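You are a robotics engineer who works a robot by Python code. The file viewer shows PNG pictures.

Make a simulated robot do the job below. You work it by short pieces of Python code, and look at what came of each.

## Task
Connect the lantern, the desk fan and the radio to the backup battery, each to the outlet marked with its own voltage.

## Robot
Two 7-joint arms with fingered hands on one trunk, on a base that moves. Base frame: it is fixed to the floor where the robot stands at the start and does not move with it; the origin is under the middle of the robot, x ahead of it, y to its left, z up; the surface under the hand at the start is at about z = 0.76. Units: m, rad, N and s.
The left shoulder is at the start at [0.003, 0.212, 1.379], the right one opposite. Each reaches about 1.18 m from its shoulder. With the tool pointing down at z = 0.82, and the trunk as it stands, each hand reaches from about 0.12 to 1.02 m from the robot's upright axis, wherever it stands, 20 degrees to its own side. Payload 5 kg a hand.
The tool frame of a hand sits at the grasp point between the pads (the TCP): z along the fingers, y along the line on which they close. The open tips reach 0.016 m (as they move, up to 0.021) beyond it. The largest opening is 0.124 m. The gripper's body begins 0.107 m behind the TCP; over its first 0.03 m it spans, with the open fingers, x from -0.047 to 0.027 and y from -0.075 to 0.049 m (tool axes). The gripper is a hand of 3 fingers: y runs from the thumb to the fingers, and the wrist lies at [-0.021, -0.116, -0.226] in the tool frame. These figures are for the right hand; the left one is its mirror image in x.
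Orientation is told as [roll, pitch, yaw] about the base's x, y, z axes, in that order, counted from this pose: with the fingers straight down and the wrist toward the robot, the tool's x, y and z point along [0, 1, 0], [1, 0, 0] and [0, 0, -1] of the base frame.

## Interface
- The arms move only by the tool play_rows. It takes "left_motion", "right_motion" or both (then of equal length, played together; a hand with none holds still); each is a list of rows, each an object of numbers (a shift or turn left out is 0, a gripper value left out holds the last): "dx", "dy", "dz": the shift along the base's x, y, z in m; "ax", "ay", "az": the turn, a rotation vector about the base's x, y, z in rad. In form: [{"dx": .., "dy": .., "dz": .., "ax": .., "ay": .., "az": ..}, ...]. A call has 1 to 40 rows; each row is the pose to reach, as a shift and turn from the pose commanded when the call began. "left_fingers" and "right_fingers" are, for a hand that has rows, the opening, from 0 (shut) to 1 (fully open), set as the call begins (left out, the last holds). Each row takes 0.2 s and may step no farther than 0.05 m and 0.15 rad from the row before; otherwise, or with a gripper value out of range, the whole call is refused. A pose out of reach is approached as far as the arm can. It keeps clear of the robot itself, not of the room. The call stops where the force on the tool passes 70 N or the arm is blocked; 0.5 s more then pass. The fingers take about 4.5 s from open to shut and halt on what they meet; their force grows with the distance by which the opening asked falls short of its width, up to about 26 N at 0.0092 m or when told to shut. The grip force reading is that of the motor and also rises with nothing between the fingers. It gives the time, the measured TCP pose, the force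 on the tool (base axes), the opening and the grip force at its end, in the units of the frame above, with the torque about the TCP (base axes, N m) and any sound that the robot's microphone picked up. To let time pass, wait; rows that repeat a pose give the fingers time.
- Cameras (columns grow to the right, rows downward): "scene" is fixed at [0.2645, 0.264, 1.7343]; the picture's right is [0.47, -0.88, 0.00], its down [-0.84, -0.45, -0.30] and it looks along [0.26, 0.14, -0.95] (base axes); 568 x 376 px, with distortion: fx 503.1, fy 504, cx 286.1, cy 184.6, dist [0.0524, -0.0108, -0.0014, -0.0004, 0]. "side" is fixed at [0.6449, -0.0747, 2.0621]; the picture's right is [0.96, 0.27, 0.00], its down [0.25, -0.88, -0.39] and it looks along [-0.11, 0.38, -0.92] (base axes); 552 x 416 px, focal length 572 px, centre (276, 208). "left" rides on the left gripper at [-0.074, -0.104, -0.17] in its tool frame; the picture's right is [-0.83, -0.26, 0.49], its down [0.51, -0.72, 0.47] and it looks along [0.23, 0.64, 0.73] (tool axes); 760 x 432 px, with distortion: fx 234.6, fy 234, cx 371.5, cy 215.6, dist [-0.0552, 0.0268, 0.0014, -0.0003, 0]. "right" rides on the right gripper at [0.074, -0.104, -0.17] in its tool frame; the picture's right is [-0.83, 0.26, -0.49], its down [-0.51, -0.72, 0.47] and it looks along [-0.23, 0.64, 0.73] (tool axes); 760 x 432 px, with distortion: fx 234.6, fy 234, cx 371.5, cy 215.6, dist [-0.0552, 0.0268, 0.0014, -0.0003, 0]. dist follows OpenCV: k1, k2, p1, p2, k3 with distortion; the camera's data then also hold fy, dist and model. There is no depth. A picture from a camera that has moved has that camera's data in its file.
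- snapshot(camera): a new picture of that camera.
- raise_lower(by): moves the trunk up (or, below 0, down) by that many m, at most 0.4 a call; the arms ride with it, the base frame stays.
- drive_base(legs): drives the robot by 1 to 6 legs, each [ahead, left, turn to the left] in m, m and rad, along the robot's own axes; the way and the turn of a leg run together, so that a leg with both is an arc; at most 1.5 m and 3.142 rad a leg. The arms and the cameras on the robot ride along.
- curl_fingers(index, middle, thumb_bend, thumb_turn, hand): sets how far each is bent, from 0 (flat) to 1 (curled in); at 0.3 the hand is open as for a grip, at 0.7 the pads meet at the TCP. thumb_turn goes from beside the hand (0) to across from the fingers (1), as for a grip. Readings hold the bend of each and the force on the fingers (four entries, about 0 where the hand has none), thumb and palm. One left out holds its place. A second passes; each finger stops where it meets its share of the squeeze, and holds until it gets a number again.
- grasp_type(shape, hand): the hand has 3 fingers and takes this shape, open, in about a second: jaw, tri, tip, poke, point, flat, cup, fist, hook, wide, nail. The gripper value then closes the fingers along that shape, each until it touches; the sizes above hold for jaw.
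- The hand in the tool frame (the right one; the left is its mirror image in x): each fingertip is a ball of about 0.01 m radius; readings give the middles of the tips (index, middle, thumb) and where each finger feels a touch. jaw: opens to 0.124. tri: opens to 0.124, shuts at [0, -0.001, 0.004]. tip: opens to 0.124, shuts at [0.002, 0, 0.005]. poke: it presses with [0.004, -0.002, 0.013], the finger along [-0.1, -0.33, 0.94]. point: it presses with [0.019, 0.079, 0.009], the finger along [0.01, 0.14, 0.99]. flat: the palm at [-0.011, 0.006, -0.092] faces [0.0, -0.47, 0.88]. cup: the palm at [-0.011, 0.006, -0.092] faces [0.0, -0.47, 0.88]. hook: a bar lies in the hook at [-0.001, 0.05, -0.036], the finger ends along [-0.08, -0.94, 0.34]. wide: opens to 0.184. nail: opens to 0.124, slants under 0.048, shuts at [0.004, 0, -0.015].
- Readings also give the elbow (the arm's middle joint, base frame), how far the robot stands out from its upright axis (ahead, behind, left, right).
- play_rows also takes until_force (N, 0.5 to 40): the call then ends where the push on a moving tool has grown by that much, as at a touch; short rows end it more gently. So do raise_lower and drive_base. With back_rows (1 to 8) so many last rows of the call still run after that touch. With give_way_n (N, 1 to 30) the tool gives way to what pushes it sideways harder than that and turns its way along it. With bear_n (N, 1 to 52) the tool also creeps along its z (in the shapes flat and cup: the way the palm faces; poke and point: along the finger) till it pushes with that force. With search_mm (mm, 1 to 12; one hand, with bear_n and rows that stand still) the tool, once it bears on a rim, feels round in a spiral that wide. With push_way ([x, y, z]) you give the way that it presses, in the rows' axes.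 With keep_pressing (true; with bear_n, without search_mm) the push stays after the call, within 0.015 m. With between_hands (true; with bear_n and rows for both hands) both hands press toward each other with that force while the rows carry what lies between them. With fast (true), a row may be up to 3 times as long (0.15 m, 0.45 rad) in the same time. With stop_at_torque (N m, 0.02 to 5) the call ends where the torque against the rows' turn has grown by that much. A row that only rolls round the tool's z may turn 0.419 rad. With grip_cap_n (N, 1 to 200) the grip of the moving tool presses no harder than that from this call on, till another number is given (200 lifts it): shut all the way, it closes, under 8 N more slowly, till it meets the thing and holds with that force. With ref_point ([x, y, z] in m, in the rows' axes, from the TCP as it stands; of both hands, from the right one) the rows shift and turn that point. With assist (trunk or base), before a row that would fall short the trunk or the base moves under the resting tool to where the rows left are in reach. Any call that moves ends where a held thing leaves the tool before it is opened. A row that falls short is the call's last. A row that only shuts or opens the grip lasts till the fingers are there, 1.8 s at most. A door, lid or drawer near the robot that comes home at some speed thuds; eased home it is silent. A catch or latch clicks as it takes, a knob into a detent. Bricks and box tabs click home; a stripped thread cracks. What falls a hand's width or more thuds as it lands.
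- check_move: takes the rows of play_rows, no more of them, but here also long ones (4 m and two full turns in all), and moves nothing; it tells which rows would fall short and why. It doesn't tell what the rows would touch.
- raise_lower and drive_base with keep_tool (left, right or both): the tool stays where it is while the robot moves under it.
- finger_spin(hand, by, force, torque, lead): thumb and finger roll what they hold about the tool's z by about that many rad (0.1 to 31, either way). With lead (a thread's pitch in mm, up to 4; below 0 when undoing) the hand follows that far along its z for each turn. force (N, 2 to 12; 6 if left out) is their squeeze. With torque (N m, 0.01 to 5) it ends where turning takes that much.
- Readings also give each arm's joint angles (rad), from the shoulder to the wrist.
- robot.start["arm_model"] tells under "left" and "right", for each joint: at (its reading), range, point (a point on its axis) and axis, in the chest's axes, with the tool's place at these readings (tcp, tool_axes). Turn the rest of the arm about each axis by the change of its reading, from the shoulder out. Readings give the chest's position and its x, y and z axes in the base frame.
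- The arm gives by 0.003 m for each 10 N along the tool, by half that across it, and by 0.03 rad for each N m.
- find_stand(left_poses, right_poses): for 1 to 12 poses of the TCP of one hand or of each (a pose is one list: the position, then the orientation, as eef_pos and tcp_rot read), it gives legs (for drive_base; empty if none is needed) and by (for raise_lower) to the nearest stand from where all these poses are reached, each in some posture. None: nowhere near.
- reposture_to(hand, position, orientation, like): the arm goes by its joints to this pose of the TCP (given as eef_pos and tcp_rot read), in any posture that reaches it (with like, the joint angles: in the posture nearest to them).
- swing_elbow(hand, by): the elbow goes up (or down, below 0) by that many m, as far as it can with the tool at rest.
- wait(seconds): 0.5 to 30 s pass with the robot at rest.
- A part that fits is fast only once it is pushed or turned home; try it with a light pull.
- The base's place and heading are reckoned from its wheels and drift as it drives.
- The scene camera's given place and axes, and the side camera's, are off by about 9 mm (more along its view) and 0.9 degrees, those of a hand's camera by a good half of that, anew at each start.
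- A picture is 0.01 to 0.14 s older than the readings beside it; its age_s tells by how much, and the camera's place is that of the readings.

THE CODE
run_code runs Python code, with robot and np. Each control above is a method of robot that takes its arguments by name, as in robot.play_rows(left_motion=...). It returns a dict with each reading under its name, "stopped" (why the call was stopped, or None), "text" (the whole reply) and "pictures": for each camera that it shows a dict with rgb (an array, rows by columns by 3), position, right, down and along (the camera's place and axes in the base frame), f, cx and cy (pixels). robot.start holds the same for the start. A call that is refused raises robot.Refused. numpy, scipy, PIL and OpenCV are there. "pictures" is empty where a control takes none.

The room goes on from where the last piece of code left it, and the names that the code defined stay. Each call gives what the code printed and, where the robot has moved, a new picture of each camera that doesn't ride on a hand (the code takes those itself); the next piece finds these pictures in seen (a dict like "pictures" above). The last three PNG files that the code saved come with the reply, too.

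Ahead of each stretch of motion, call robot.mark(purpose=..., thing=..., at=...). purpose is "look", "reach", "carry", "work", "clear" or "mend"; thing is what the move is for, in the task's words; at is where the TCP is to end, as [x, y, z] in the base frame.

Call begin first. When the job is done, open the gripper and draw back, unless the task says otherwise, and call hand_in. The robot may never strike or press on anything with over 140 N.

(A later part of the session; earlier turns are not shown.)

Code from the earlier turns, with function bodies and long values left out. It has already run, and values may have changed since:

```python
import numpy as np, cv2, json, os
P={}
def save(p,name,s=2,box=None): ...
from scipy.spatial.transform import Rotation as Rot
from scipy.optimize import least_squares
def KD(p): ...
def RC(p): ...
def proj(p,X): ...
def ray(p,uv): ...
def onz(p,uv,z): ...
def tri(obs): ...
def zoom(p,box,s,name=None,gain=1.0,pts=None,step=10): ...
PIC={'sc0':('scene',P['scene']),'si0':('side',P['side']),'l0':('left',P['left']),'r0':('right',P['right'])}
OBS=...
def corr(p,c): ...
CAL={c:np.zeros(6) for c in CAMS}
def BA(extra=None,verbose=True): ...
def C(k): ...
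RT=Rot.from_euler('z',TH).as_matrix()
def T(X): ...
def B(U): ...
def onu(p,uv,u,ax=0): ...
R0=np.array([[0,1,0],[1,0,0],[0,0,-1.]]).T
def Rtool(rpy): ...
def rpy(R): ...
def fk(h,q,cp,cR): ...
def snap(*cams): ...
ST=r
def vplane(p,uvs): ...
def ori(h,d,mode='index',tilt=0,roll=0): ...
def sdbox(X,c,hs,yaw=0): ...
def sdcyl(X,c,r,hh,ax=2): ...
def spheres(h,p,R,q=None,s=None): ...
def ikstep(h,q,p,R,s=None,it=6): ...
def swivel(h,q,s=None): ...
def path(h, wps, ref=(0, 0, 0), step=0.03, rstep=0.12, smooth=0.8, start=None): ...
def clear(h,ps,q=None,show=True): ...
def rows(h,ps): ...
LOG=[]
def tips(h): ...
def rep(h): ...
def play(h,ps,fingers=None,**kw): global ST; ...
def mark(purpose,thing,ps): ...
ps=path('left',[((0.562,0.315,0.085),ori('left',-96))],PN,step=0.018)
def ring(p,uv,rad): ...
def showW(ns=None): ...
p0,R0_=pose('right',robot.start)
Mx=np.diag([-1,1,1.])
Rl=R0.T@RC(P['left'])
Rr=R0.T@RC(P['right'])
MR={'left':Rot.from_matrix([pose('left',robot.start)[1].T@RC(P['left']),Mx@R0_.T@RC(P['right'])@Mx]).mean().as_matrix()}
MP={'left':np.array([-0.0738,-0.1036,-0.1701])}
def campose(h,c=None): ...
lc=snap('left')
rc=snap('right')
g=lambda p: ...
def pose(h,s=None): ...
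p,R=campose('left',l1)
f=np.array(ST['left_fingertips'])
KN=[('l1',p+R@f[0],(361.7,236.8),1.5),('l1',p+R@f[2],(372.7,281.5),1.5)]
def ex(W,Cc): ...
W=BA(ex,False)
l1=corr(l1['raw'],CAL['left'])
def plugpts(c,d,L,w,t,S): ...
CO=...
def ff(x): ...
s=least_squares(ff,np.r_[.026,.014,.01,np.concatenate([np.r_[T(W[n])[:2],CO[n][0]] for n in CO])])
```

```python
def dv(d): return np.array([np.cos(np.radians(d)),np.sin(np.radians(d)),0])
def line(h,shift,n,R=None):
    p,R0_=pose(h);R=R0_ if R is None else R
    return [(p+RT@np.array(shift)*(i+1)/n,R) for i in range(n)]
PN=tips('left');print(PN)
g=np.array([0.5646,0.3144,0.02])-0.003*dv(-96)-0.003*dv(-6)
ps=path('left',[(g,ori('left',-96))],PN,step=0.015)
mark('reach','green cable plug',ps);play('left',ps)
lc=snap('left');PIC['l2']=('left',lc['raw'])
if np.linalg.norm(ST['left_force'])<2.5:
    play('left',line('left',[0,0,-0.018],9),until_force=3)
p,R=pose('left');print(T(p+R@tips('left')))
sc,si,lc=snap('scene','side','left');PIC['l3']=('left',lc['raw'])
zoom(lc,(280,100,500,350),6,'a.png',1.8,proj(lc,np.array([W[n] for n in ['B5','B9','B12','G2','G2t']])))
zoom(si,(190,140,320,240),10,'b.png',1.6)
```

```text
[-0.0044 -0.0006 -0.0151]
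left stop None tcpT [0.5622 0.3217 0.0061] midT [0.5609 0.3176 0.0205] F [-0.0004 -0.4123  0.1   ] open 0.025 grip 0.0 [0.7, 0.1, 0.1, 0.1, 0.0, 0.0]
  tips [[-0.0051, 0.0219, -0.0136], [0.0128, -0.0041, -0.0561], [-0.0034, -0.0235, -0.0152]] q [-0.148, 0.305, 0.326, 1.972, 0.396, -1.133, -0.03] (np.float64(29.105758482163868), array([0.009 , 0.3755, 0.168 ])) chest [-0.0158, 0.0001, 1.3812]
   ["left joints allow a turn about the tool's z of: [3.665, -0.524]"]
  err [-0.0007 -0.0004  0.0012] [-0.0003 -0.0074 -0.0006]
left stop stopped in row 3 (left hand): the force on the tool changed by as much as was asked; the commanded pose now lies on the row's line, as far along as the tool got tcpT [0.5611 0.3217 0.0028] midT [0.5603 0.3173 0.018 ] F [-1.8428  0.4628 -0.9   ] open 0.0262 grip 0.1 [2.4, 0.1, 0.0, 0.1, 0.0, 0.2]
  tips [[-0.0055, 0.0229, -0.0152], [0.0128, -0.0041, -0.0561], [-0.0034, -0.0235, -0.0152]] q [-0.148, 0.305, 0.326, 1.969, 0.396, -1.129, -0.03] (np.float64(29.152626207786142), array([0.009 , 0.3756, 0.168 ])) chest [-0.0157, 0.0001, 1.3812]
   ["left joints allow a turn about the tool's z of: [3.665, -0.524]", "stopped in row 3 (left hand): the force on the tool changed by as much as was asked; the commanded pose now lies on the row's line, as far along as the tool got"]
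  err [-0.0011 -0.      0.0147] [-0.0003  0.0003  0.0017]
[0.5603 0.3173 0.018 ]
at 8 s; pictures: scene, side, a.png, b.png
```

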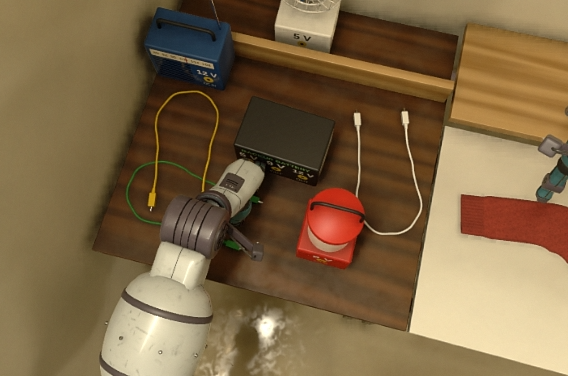

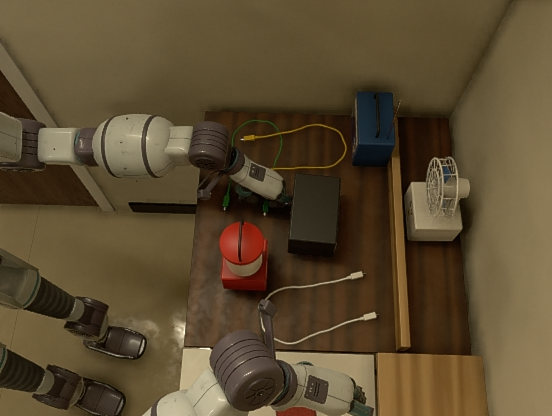

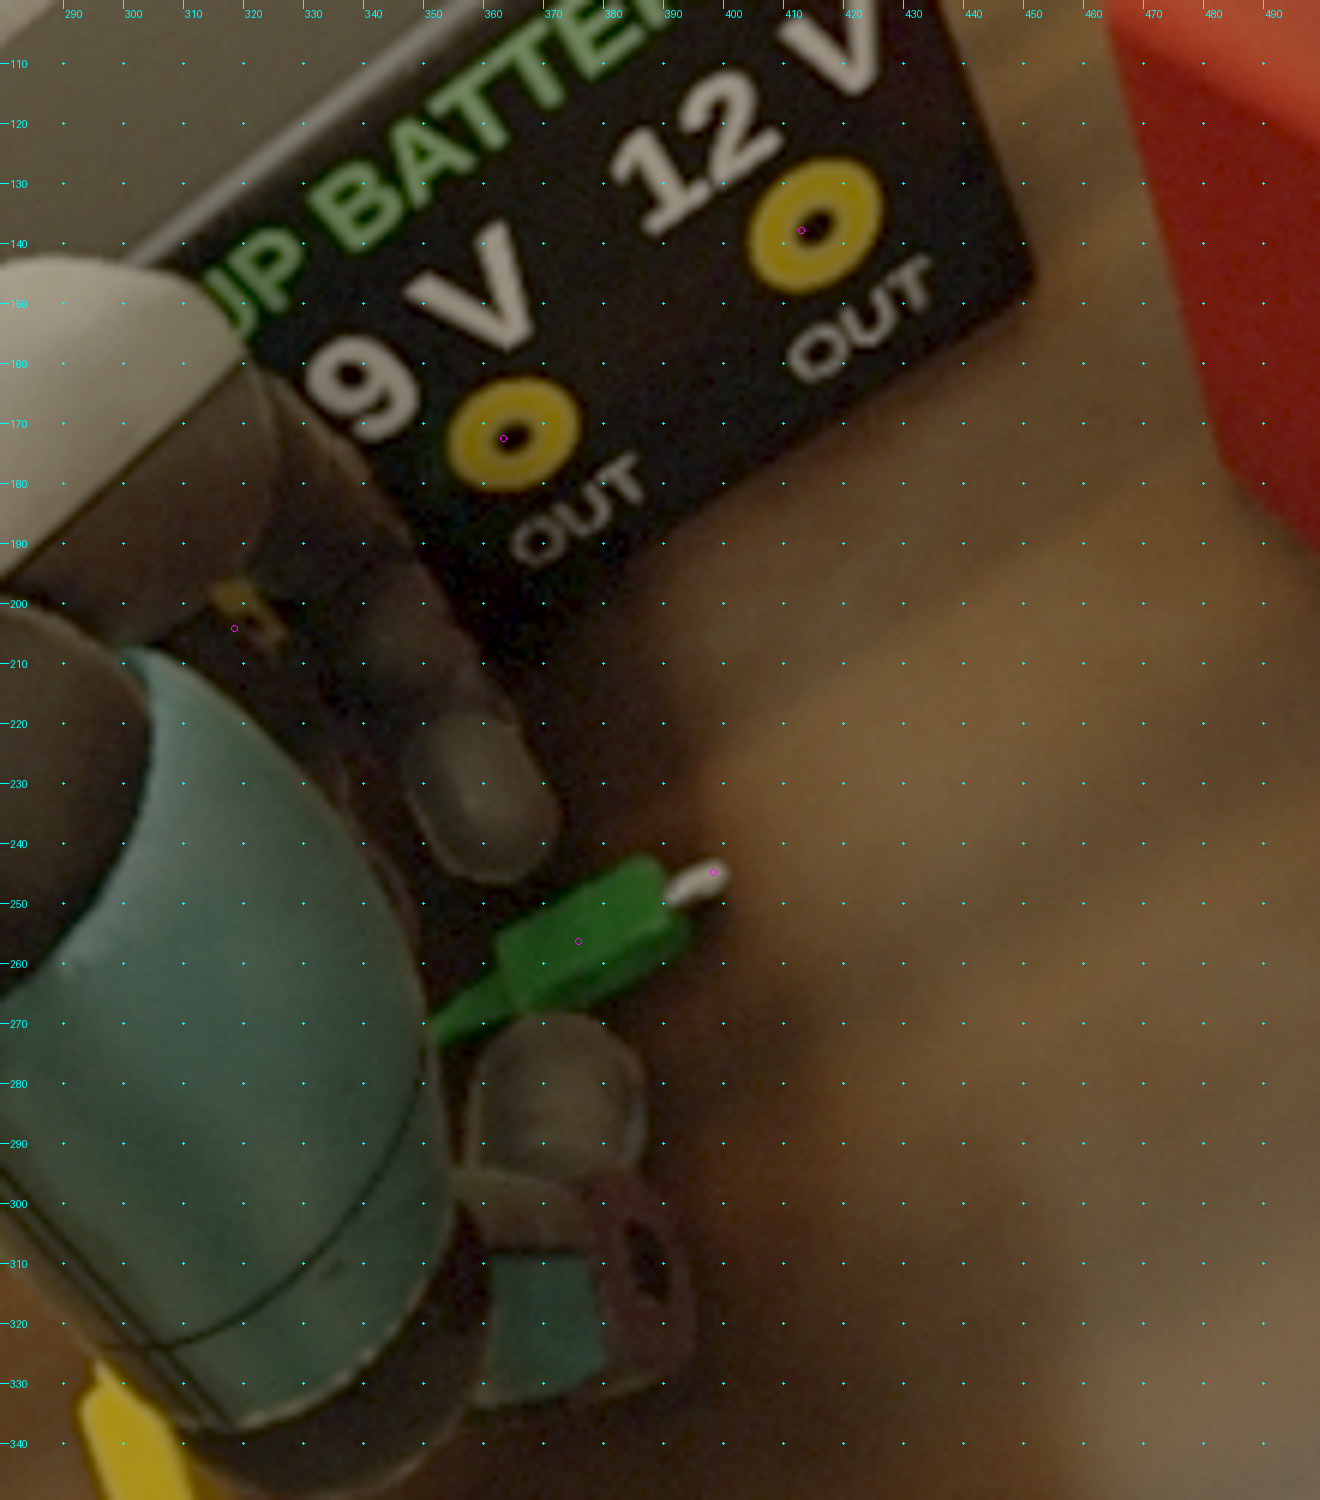

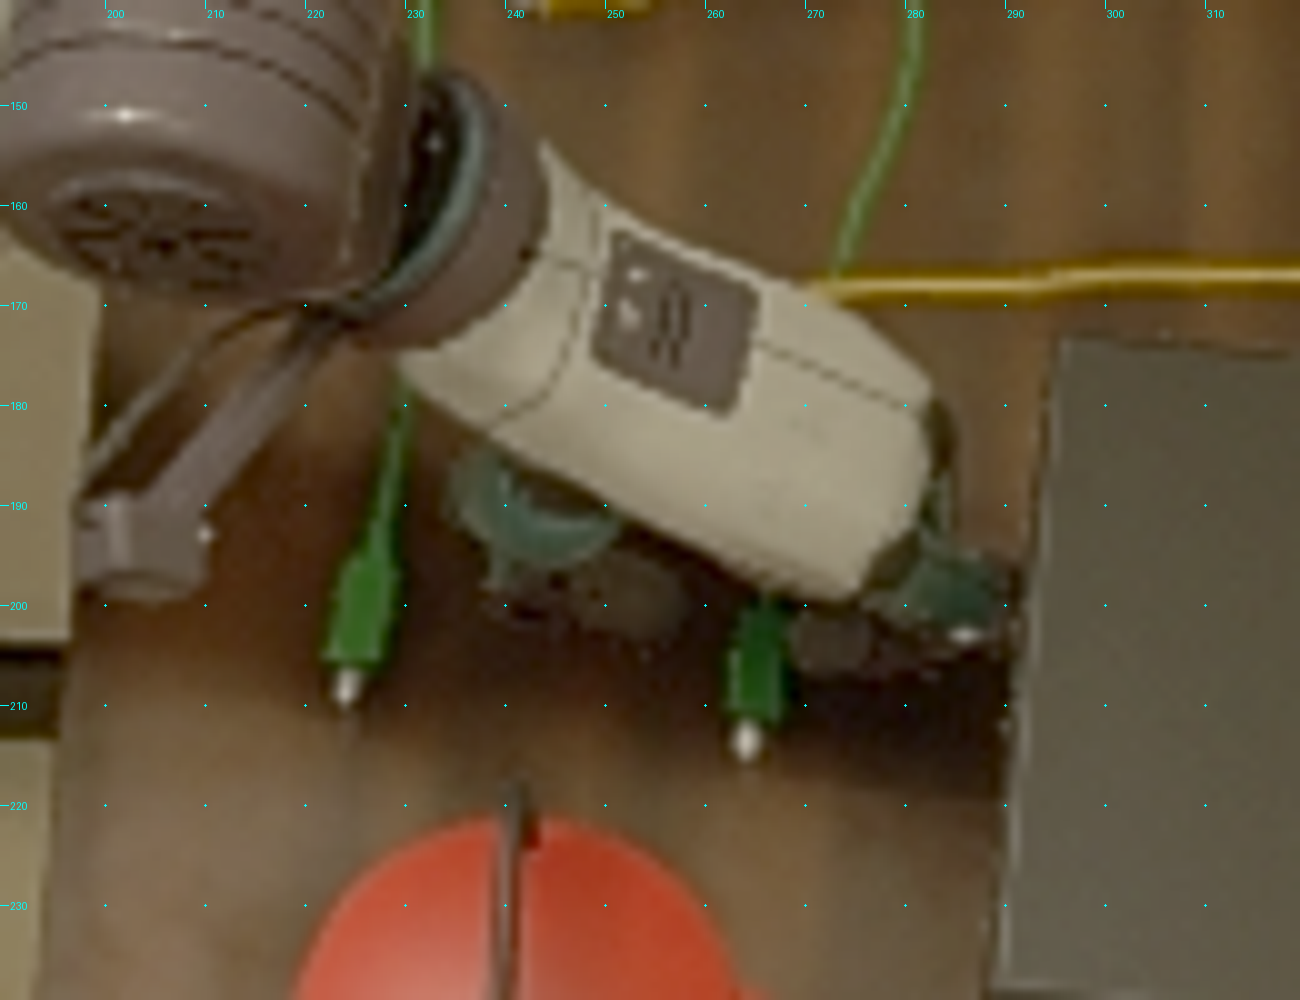

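```python
print(ST['text'])
print(LOG[-2][3]['text'][:900])
l2=C('l2');l3=C('l3')
for k in ['l2','l3']:
    for n in ['B9','B12']: print(k,n,ring(C(k),proj(C(k),W[n])+[2,0],16),proj(C(k),W[n]))
for n in ['B9','B12']: print(ring(sc,proj(sc,W[n]),8),OBS[n]['sc0'])
```

```text
time: 7.6
left_eef_pos: [0.4657, 0.4487, 0.768]
left_tcp_rot: [0.0, -0.006, 0.142]
left_force: [-1.9, 0.0, -0.9]
left_moment: [0.01, -0.06, -0.03]
left_opening: 0.0262
left_finger_force: 0.1
left_shape: nail
left_bend: [0.72, 0.93, 0.5, 1.0]
left_finger forces: [2.4, 0.1, 0.0, 0.1, 0.0, 0.2]
left_fingertips: [[-0.0055, 0.0229, -0.0152], [0.0128, -0.0041, -0.0561], [-0.0034, -0.0235, -0.0152]]
left_touch: [[-0.0054, 0.0707, -0.0473], -, -]
left_joint angles: [-0.148, 0.305, 0.326, 1.969, 0.396, -1.129, -0.03]
left_elbow: [-0.0834, 0.3644, 0.9329]
right_eef_pos: [0.6957, 0.0247, 1.0367]
right_tcp_rot: [0.001, 0.0, 0.0]
right_force: [0.7, 0.0, -0.6]
right_moment: [0.02, -0.01, 0.0]
right_opening: 0.1238
right_finger_force: 0.1
right_shape: jaw
right_bend: [0.3, 0.3, 0.3, 0.97]
right_finger forces: [0.0, 0.0, 0.1, 0.0, 0.1, 0.1]
right_fingertips: [[0.0087, 0.0709, 0.0046], [-0.0152, 0.0718, 0.0047], [0.0004, -0.0721, 0.0015]]
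right_joint angles: [0.986, 0.347, -0.925, 1.808, 0.386, -1.656, 0.949]
right_elbow: [0.3663, -0.3476, 1.0976]
left joints allow a turn about the tool's z of: [3.665, -0.524]
trunk travel left (down, up): [-0.563, 0.0]
robot x, y, heading: [0.0009, -0.0005, 0.005]
stands out: [0.791, 0.26, 0.514, 0.434]
chest position: [-0.0157, 0.0001, 1.3812]
chest axes: [[0.9929, 0.0, -0.1191], [0.0, 1.0, 0.0], [0.1191, 0.0, 0.9929]]
stopped in row 3 (left hand): the force on the tool changed by as much as was asked; the commanded pose now lies on the row's line, as far along as the tool got
time: 6.5
left_eef_pos: [0.4671, 0.4485, 0.771]
left_tcp_rot: [-0.002, -0.008, 0.142]
left_force: [0.1, -0.4, 0.1]
left_moment: [-0.01, -0.02, -0.03]
left_opening: 0.025
left_finger_force: 0.0
left_shape: nail
left_bend: [0.72, 0.93, 0.5, 1.0]
left_finger forces: [0.7, 0.1, 0.1, 0.1, 0.0, 0.0]
left_fingertips: [[-0.0051, 0.0219, -0.0136], [0.0128, -0.0041, -0.0561], [-0.0034, -0.0235, -0.0152]]
left_touch: [[-0.0044, 0.0701, -0.0472], -, -]
left_joint angles: [-0.148, 0.305, 0.326, 1.972, 0.396, -1.133, -0.03]
left_elbow: [-0.0841, 0.3653, 0.9351]
right_eef_pos: [0.6957, 0.0247, 1.0368]
right_tcp_rot: [0.001, 0.0, 0.0]
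right_force: [0.6, 0.0, -0.2]
right_moment: [-0.03, -0.01, 0.01]
right_opening: 0.1238
right_finger_force: 0.1
right_shape: jaw
right_bend: [0.3, 0.3, 0.3, 0.97]
right_finger forces: [0.0, 0.0, 0.0, 0.0, 0.0, 0.0]
right_fingertips: [[0.0087, 0.0709, 0.0046], [-0.0152, 0.07
l2 B9 (array([366.8656, 173.8759]), array([16.4964, 21.0274])) [365.6336 175.33  ]
l2 B12 (array([416.6482, 139.6779]), array([17.5446, 23.5581])) [414.9594 140.9797]
l3 B9 (array([365.1437, 171.6282]), array([16.5424, 21.3534])) [363.4959 172.5561]
l3 B12 (array([415.2833, 136.975 ]), array([17.7643, 23.5608])) [413.155  137.8444]
(array([276.0476, 168.5399]), array([ 4.1903, 11.2475])) (np.float64(275.6940813064575), np.float64(168.4792537689209))
(array([301.9912, 176.8273]), array([ 4.5333, 10.8327])) (np.float64(302.0366849899292), np.float64(176.82871341705322))
at 8 s; pictures: none, as the robot has not moved
```

```python
for k in ['l2','l3']:
    for n in ['B9','B12']: OBS[n][k]=tuple(ring(C(k),proj(C(k),W[n])+[2,0],16)[0])
OBS['G2']['l3']=(378,255.7);OBS['G2t']['l3']=(401,244);OBS['bFRb']['l3']=(452.5,148)
p,R=pose('left');TOUCH=T(p+R@np.array([-0.0054,0.0707,-0.0473]));print(TOUCH)
ps=[(p+RT@np.array([-0.0005,0,-0.0003]),R),(p+RT@np.array([-0.0009,0,-0.001]),R)]+[(p+RT@np.array([-0.0009,0,-0.001-0.002*i]),R) for i in range(1,8)]
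ps=[(a+RT@np.array([-0.0012,0,0]),b) for a,b in ps]
play('left',ps,until_force=4.5)
print([l for l in ST['text'].split('\n') if 'touch' in l])
lc=snap('left');PIC['l4']=('left',lc['raw'])
zoom(lc,(280,100,500,350),6,'a.png',1.8,proj(lc,np.array([W[n] for n in ['B5','B9','B12','G2','G2t']])))
```

```text
[0.6305 0.309  0.0506]
left stop None tcpT [ 0.5615  0.3217 -0.0106] midT [0.56   0.3176 0.0046] F [-0.0248 -0.5093  2.6   ] open 0.026 grip 0.1 [2.7, 0.0, 0.0, 0.0, 0.1, 0.0]
  tips [[-0.0051, 0.0215, -0.0152], [0.0128, -0.0041, -0.0561], [-0.0034, -0.0235, -0.0152]] q [-0.152, 0.3, 0.319, 1.943, 0.393, -1.101, -0.038] (np.float64(29.303515074471076), array([0.0066, 0.3735, 0.1676])) chest [-0.0157, -0.0, 1.3812]
   ["left joints allow a turn about the tool's z of: [3.665, -0.524]"]
  err [0.0025 0.     0.0017] [-0.0013  0.0013 -0.0001]
['left_touch: [[-0.0085, 0.0167, -0.0064], -, -]']
at 10 s; pictures: scene, side, a.png
```

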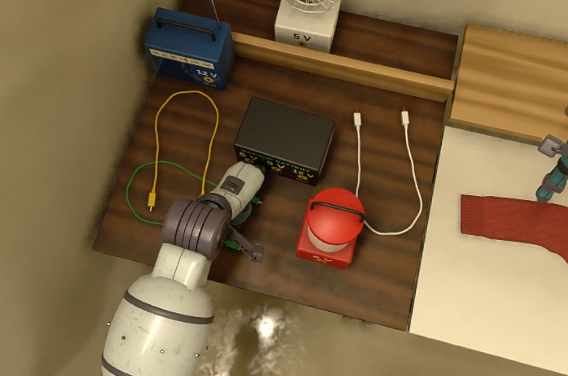

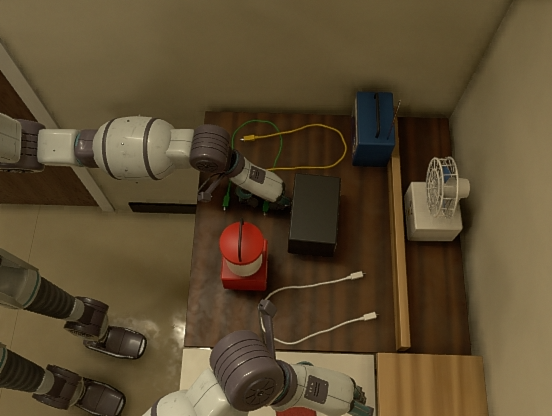

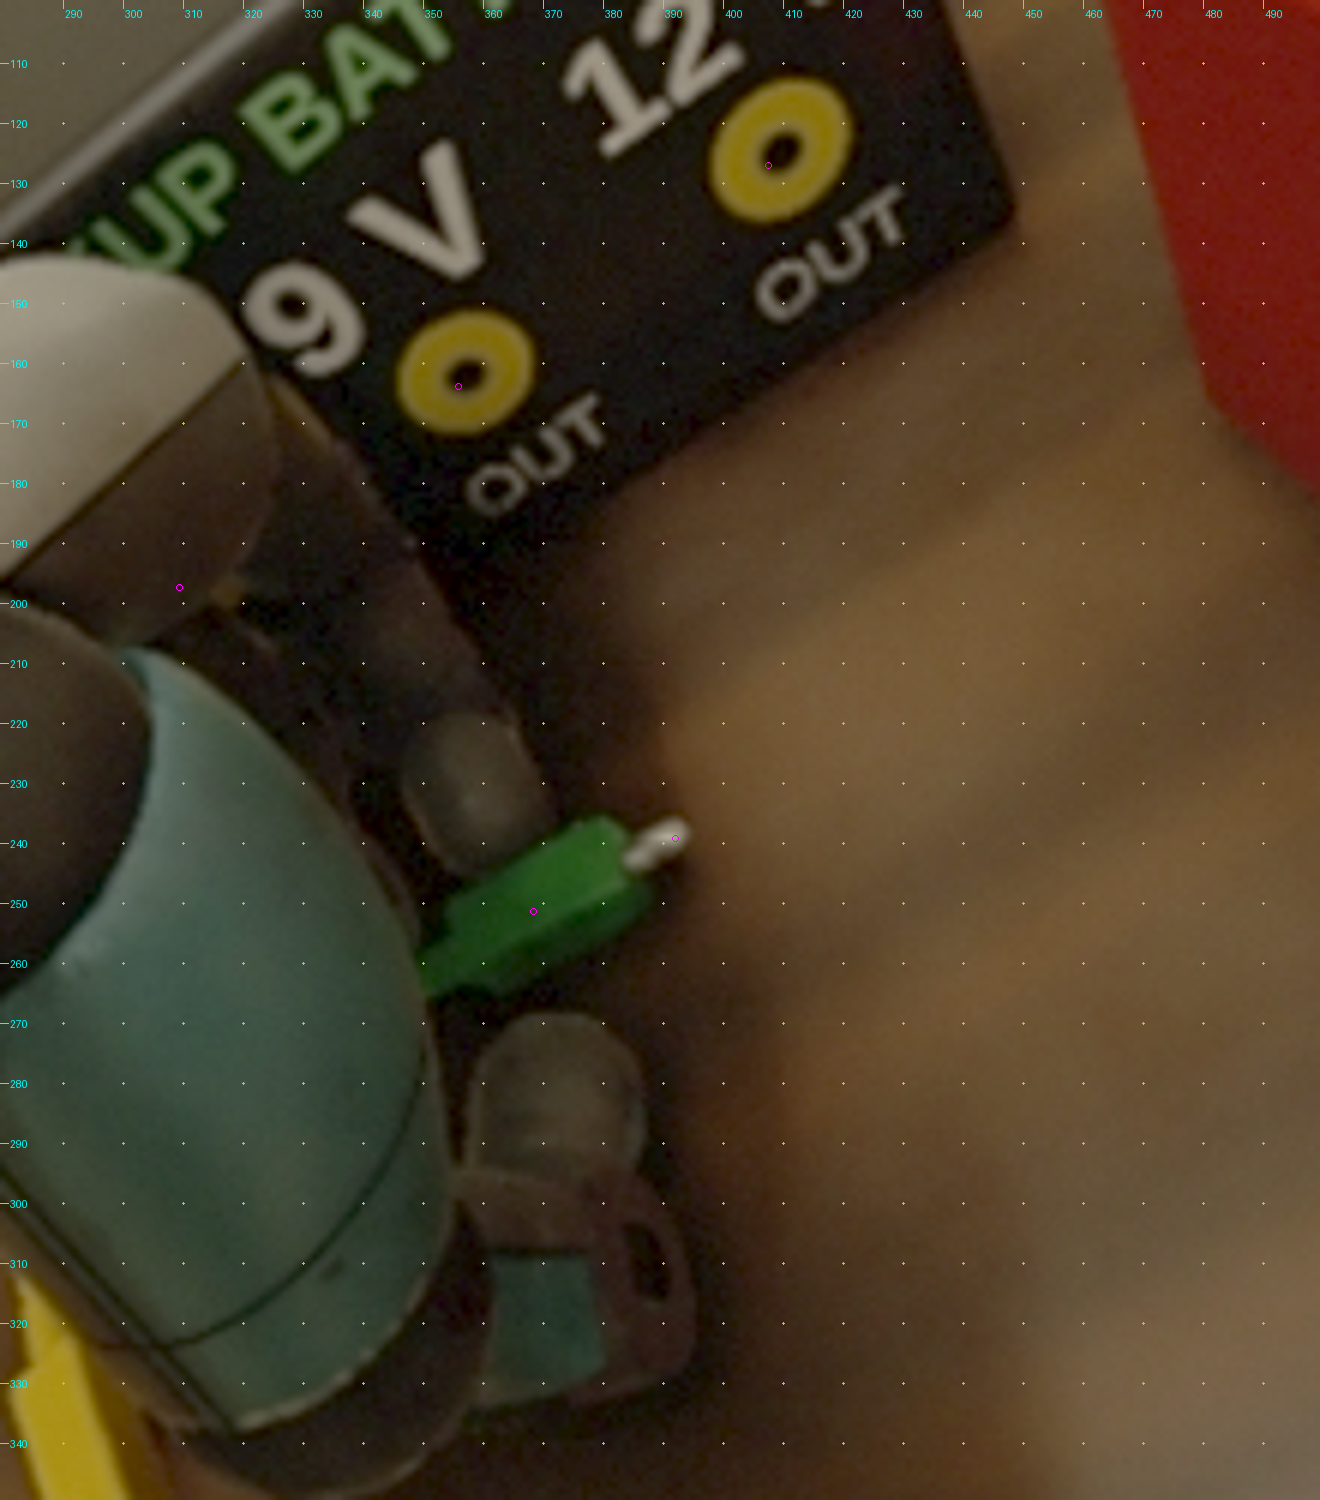

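```python
def hold(h,n): 
    p,R=pose(h);return [(p,R)]*n
def touch(): print([l for l in ST['text'].split('\n') if 'touch' in l])
play('left',hold('left',3),0.0,grip_cap_n=8,bear_n=3);touch()
lc=snap('left')
zoom(lc,(320,200,430,310),10,'a.png',1.8)
```

```text
left stop None tcpT [ 0.5611  0.3214 -0.011 ] midT [0.559  0.3172 0.005 ] F [ 0.2423 -0.267   2.6   ] open 0.0093 grip 8.5 [8.3, 0.0, 0.0, 0.1, 6.6, 0.1]
  tips [[-0.0057, 0.0124, -0.015], [0.0125, -0.0041, -0.0677], [-0.0032, -0.0156, -0.0171]] q [-0.154, 0.3, 0.319, 1.943, 0.393, -1.1, -0.037] (np.float64(29.399163796194227), array([0.0057, 0.3738, 0.1678])) chest [-0.0157, -0.0, 1.3812]
   ["left joints allow a turn about the tool's z of: [3.665, -0.524]"]
  err [-0.0004 -0.0003 -0.0004] [-0.0004  0.0001 -0.    ]
['left_touch: [[-0.0049, 0.0057, -0.0119], -, [-0.0046, -0.0084, -0.0168]]']
at 12 s; pictures: scene, side, a.png
```

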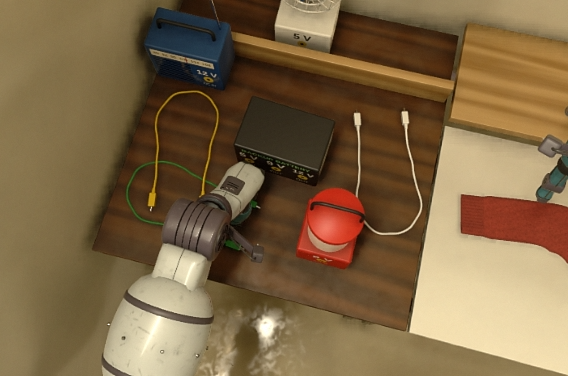

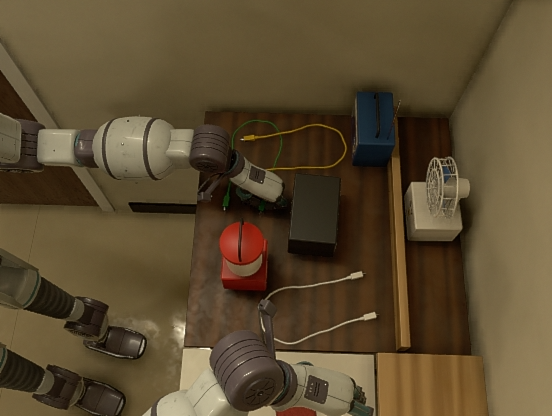

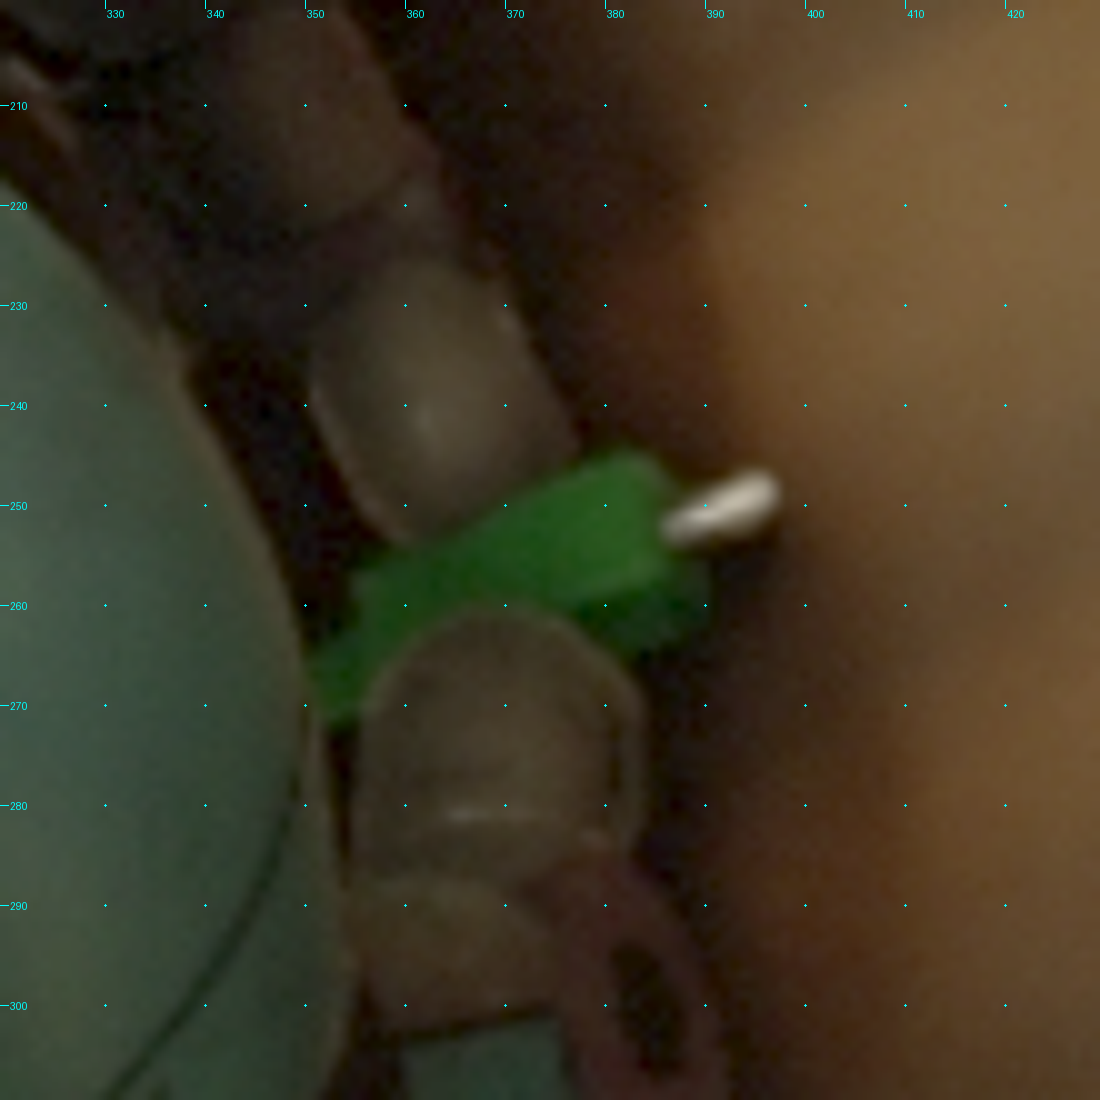

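```python
ps=line('left',[-0.006,0,0.045],6);mark('carry','green cable plug to the 9 V outlet',ps)
play('left',ps,grip_cap_n=16);touch()
sc,si,lc=snap('scene','side','left');PIC['l5']=('left',lc['raw'])
for k in ['l4','l5']:
    for n in ['B9','B12']: OBS[n][k]=tuple(ring(C(k),proj(C(k),W[n])+[1.5,-1.5],16)[0])
OBS['G2']['l4']=(370.7,250.2);OBS['G2t']['l4']=(394.5,237.3);OBS['bFRb']['l4']=(449.3,136)
ex0=ex
def ex(W,Cc):
    a,b=T(W['B5']),T(W['B12']);u=a[0]+(b[0]-a[0])*(0.309-a[1])/(b[1]-a[1])
    return np.r_[ex0(W,Cc),(T(W['G2'])[2]-0.0015)/.0007,(u-0.6295)/.001]
W=BA(ex,False);print(CAL);showW(['B5','B9','B12','R','F','L','Y1','Y2','G1','G2','G2t','W1','W2','bFL','bFR','bFRb','tFL','rFL']);print([proj(C(k),X)-uv for k,X,uv,s in KN])
zoom(lc,(320,200,430,310),10,'a.png',1.8)
zoom(lc,(0,0,760,432),2,'b.png',1.5,step=50)
zoom(si,(190,110,350,240),8,'c.png',1.6)
```

```text
left stop None tcpT [0.5545 0.3239 0.0327] midT [0.5523 0.3203 0.0483] F [ 0.2192  0.8729 -0.4   ] open 0.006 grip 16.0 [14.7, 0.1, 0.0, 0.0, 14.8, 0.0]
  tips [[-0.0058, 0.0119, -0.0142], [0.0137, -0.0026, -0.071], [-0.0017, -0.0155, -0.017]] q [-0.161, 0.321, 0.342, 2.035, 0.408, -1.19, -0.007] (np.float64(29.991798979156407), array([0.006 , 0.3843, 0.1719])) chest [-0.0155, 0.0001, 1.3812]
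   ["left joints allow a turn about the tool's z of: [3.665, -0.698]"]
  err [-0.0006  0.0024 -0.0013] [0.0034 0.0002 0.0001]
['left_touch: [[-0.0022, 0.0046, -0.0112], -, [-0.0021, -0.0079, -0.0123]]']
{'scene': array([ 0.0052,  0.0001, -0.0075, -0.005 ,  0.0052, -0.0082]), 'side': array([-0.0019, -0.0014, -0.0166, -0.0095,  0.0021, -0.007 ]), 'left': array([-0.0011, -0.0021, -0.0013, -0.0092, -0.0139, -0.0003]), 'right': array([ 0.0006,  0.002 , -0.0029, -0.0011, -0.0049,  0.0042])}
B5 [0.6303 0.335  0.0382] [0.2, 0.1]
B9 [0.6265 0.2793 0.0382] [0.2, 0.3, 1.1, 0.5, 0.6, 1.4, 0.5]
B12 [0.6225 0.2245 0.0382] [0.4, 0.4, 1.3, 0.4, 0.7, 1.6, 0.7]
R [0.7791 0.4651 0.0382] [0.2, 0.3]
F [0.9107 0.2985 0.0381] [0.3, 0.1, 0.5]
L [0.4734 0.1515 0.0382] [0.2, 0.1, 0.0]
Y1 [0.5119 0.5062 0.0021] [0.4, 0.4, 0.4, 0.7]
Y2 [0.5317 0.4082 0.0019] [0.3, 0.4, 0.5]
G1 [0.4647 0.3243 0.002 ] [0.2, 0.1, 0.8, 0.4]
G2 [0.565  0.3131 0.0017] [0.5, 0.6, 0.2, 1.3, 0.5, 0.7]
G2t [ 0.563   0.29   -0.0005] [0.5, 0.3, 0.3, 1.7, 0.6, 1.1]
W1 [0.7879 0.1466 0.0017] [0.4, 0.1, 0.2, 0.5]
W2 [0.8169 0.0499 0.0016] [0.3, 0.1, 0.4, 0.2, 0.9]
bFL [0.635  0.3622 0.0952] [0.4, 0.6, 0.3]
bFR [0.624  0.1971 0.0941] [0.6, 0.2, 0.2, 0.2]
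bFRb [ 0.6233  0.1963 -0.0012] [0.1, 0.2, 0.3, 1.0, 1.1, 1.7]
tFL [0.3905 0.5841 0.0009] [0.0, 0.0]
rFL [0.78   0.5822 0.1187] [0.1, 0.1]
[array([-0.538 , -2.2109]), array([-0.6603, -0.1302])]
at 14 s; pictures: scene, side, a.png, b.png, c.png
```

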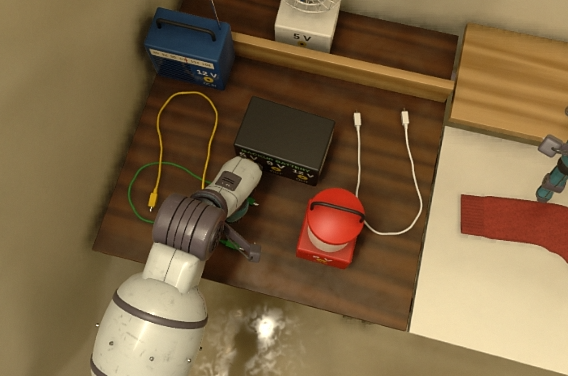

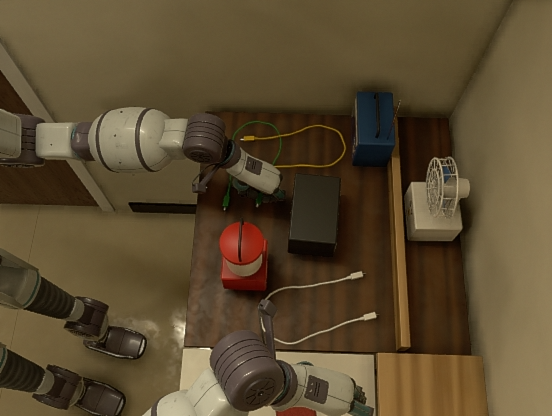

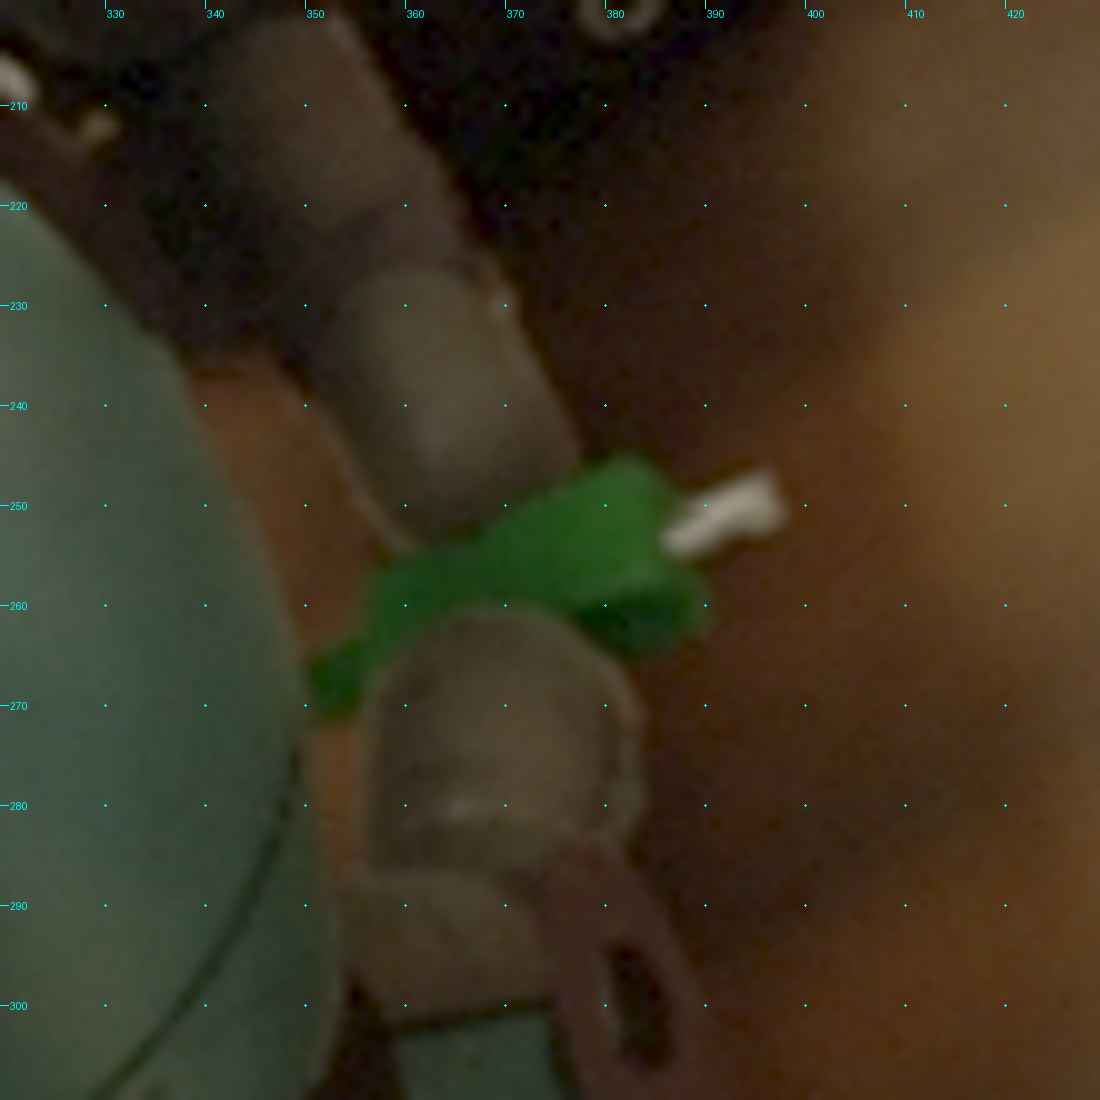

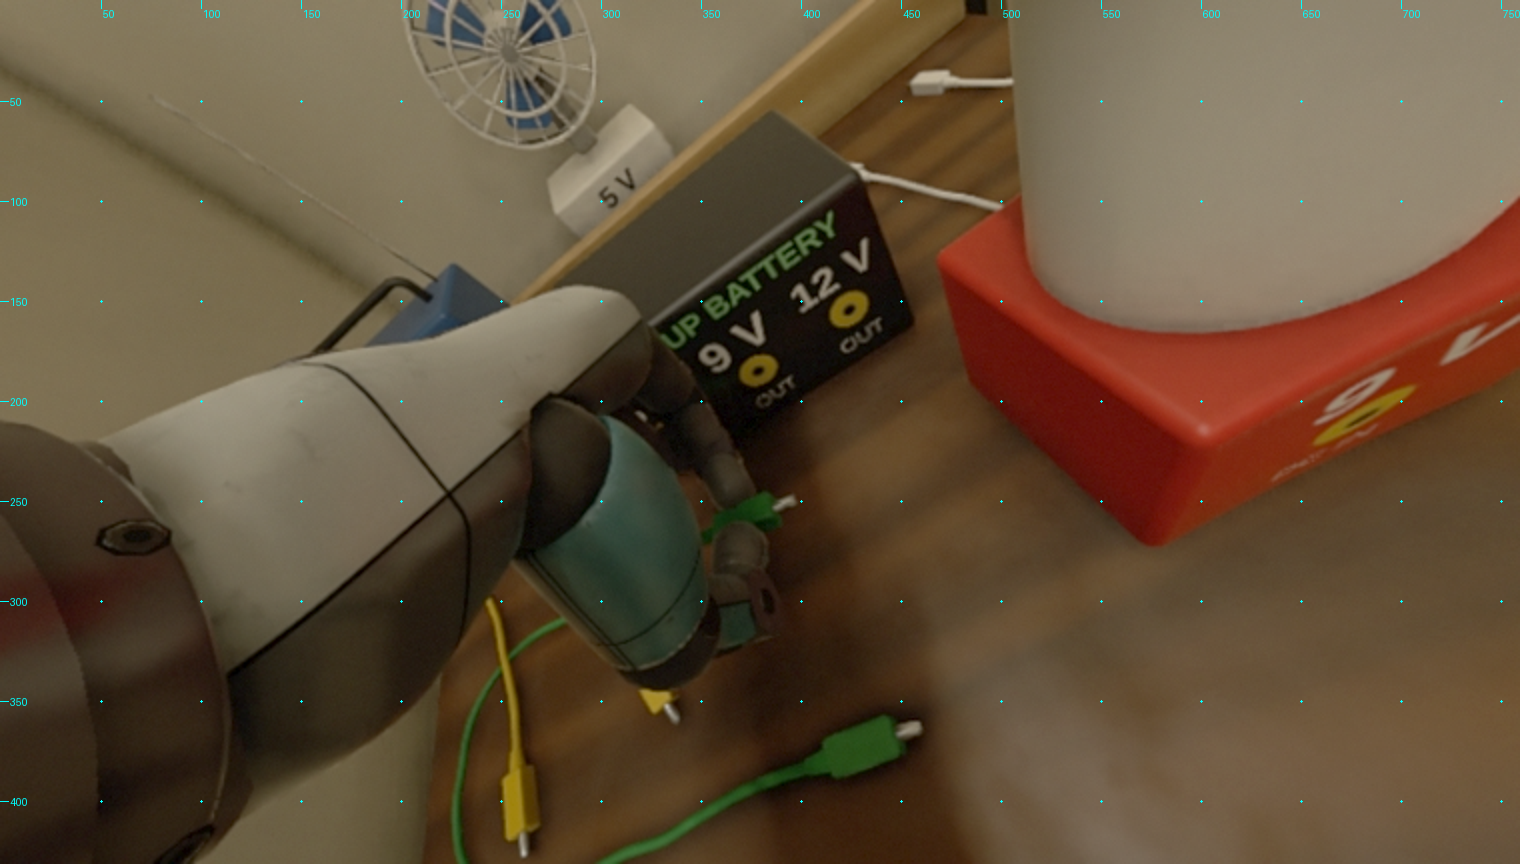

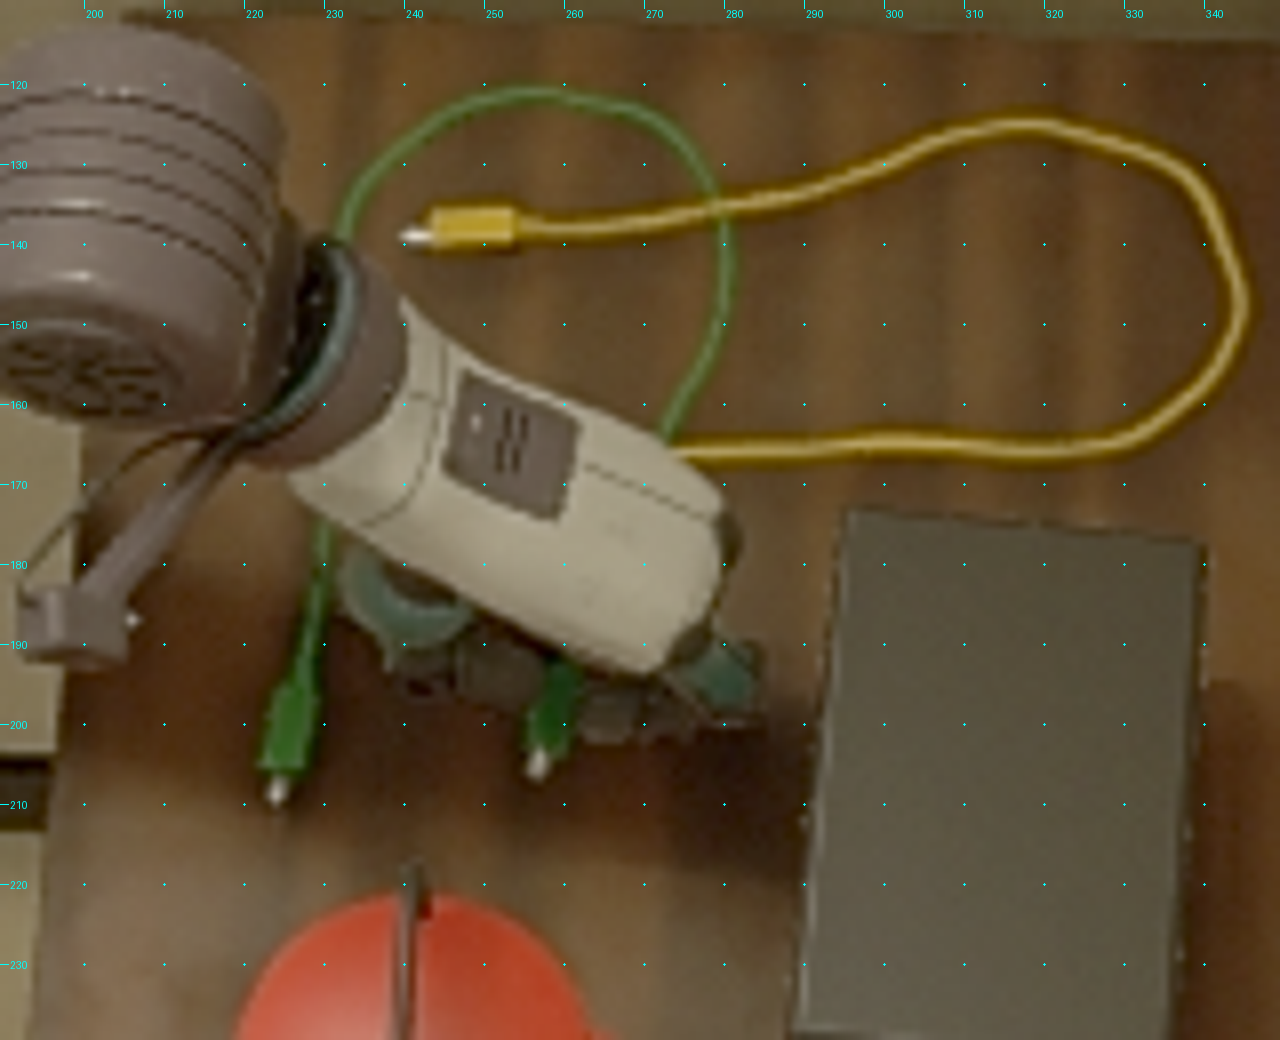

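```python
def toolcam(h,c):
    q=dict(c['raw']);q['position']=MP[h].copy();q['right'],q['down'],q['along']=MR[h].T;return corr(q,CAL[h])
def recal(c):
    q=corr(c['raw'],CAL[c['cam']]);q['raw']=c['raw'];q['cam']=c['cam'];return q
sc,si,lc=map(recal,(sc,si,lc));tc=toolcam('left',lc);p,R=pose('left')
print('tip',onz(tc,(397.5,248.5),-0.0122),'relief',onz(tc,(351.5,268.7),-0.0122))
X,e=tri([(lc,(397.5,248.5)),(si,(256.3,207))]);print((X-p)@R,e)
OBS['L']['l5']=(680.3,209.5)
print(proj(lc,W['L']))
HS=[('itip',(.005,.013,-.015),.0095),('idip',(.005,.032,-.028),.012),('ipip',(.005,.054,-.047),.014),('imcp',(.002,.032,-.098),.017),
 ('mtip',(-.013,-.005,-.06),.011),('mdip',(-.014,.01,-.04),.012),('mpip',(-.018,.038,-.045),.013),('mmcp',(-.022,.033,-.098),.017),
 ('ttip',(.003,-.016,-.016),.0095),('tip',(.003,-.044,-.028),.015),('tmcp',(.003,-.05,-.062),.017),('tb',(.003,-.045,-.095),.023),
 ('palm',(-.011,.01,-.115),.03),('palm2',(-.014,-.03,-.135),.034),('ring',(-.021,-.075,-.172),.04),('cam',(.078,-.114,-.182),.021),('camarm',(.04,-.095,-.177),.012)]
TIP=np.array([-0.029,-0.003,-0.0122])
for roll in (25,30,35):
    wps=[(T(W['B9'])+[-0.055,0.022,0.01],ori('left',-65,roll=roll*.75)),(T(W['B9'])+[-0.035,0.012,0.004],ori('left',-35,roll=roll)),(T(W['B9'])-0.018*dv(-4),ori('left',-4,roll=roll))]
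    ps=path('left',wps,TIP);q=clear('left',ps)
    ps2=path('left',[(T(W['B9'])+0.01*dv(-4),ori('left',-4,roll=roll))],TIP,start=ps[-1]);clear('left',ps2,q)
print(robot.check_move(left_motion=rows('left',ps))['text'])
zoom(sc,(220,170,290,230),14,'a.png',1.6,proj(sc,X))
```

```text
tip [-0.0315 -0.0067 -0.0122] relief [ 0.0134 -0.0024 -0.0122]
[-0.0317 -0.0069 -0.0123] [np.float64(0.00015489234188744967), np.float64(0.00015489234188761862)]
[679.7698 207.2031]
16 rows {'table': (0.024, 'itip', 15), 'bat': (0.0, 'ipip', 4), 'lan': (0.021, 'fore0.8', 15)} q [ 0.26 -0.06  0.47  1.86 -0.33 -1.89  1.17] (np.float64(-7.975567740838884), array([0.1482, 0.1682, 0.1444]))
2 rows {'table': (0.024, 'itip', 0), 'bat': (0.003, 'ipip', 1), 'lan': (0.009, 'fore0.7', 1)} q [ 0.31 -0.04  0.46  1.8  -0.34 -1.87  1.18] (np.float64(-8.297895741354019), array([0.1735, 0.17  , 0.15  ]))
16 rows {'table': (0.022, 'idip', 15), 'bat': (-0.001, 'ipip', 4), 'lan': (0.025, 'cam', 4)} q [ 0.26 -0.04  0.5   1.85 -0.23 -1.92  1.17] (np.float64(-7.056411855469945), array([0.1526, 0.1783, 0.1446]))
2 rows {'table': (0.022, 'idip', 0), 'bat': (0.003, 'imcp', 1), 'lan': (0.022, 'fore0.5', 1)} q [ 0.31 -0.02  0.49  1.79 -0.24 -1.9   1.18] (np.float64(-7.451757250295621), array([0.1776, 0.1802, 0.1504]))
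16 rows {'table': (0.019, 'idip', 15), 'bat': (-0.001, 'imcp', 7), 'lan': (0.029, 'cam', 4)} q [ 0.27 -0.02  0.53  1.84 -0.14 -1.94  1.17] (np.float64(-6.542915913933147), array([0.1572, 0.1864, 0.1452]))
2 rows {'table': (0.019, 'idip', 0), 'bat': (0.003, 'imcp', 1), 'lan': (0.035, 'fore0.5', 1)} q [ 0.32 -0.01  0.52  1.77 -0.15 -1.93  1.18] (np.float64(-7.0018882124985105), array([0.1819, 0.1885, 0.1512]))
every row is in reach
left fingertips at the last pose, as now bent (base frame): [[0.496, 0.427, 0.796], [0.474, 0.444, 0.851], [0.496, 0.406, 0.815]]
at 14 s; pictures: scene, side, a.png
```

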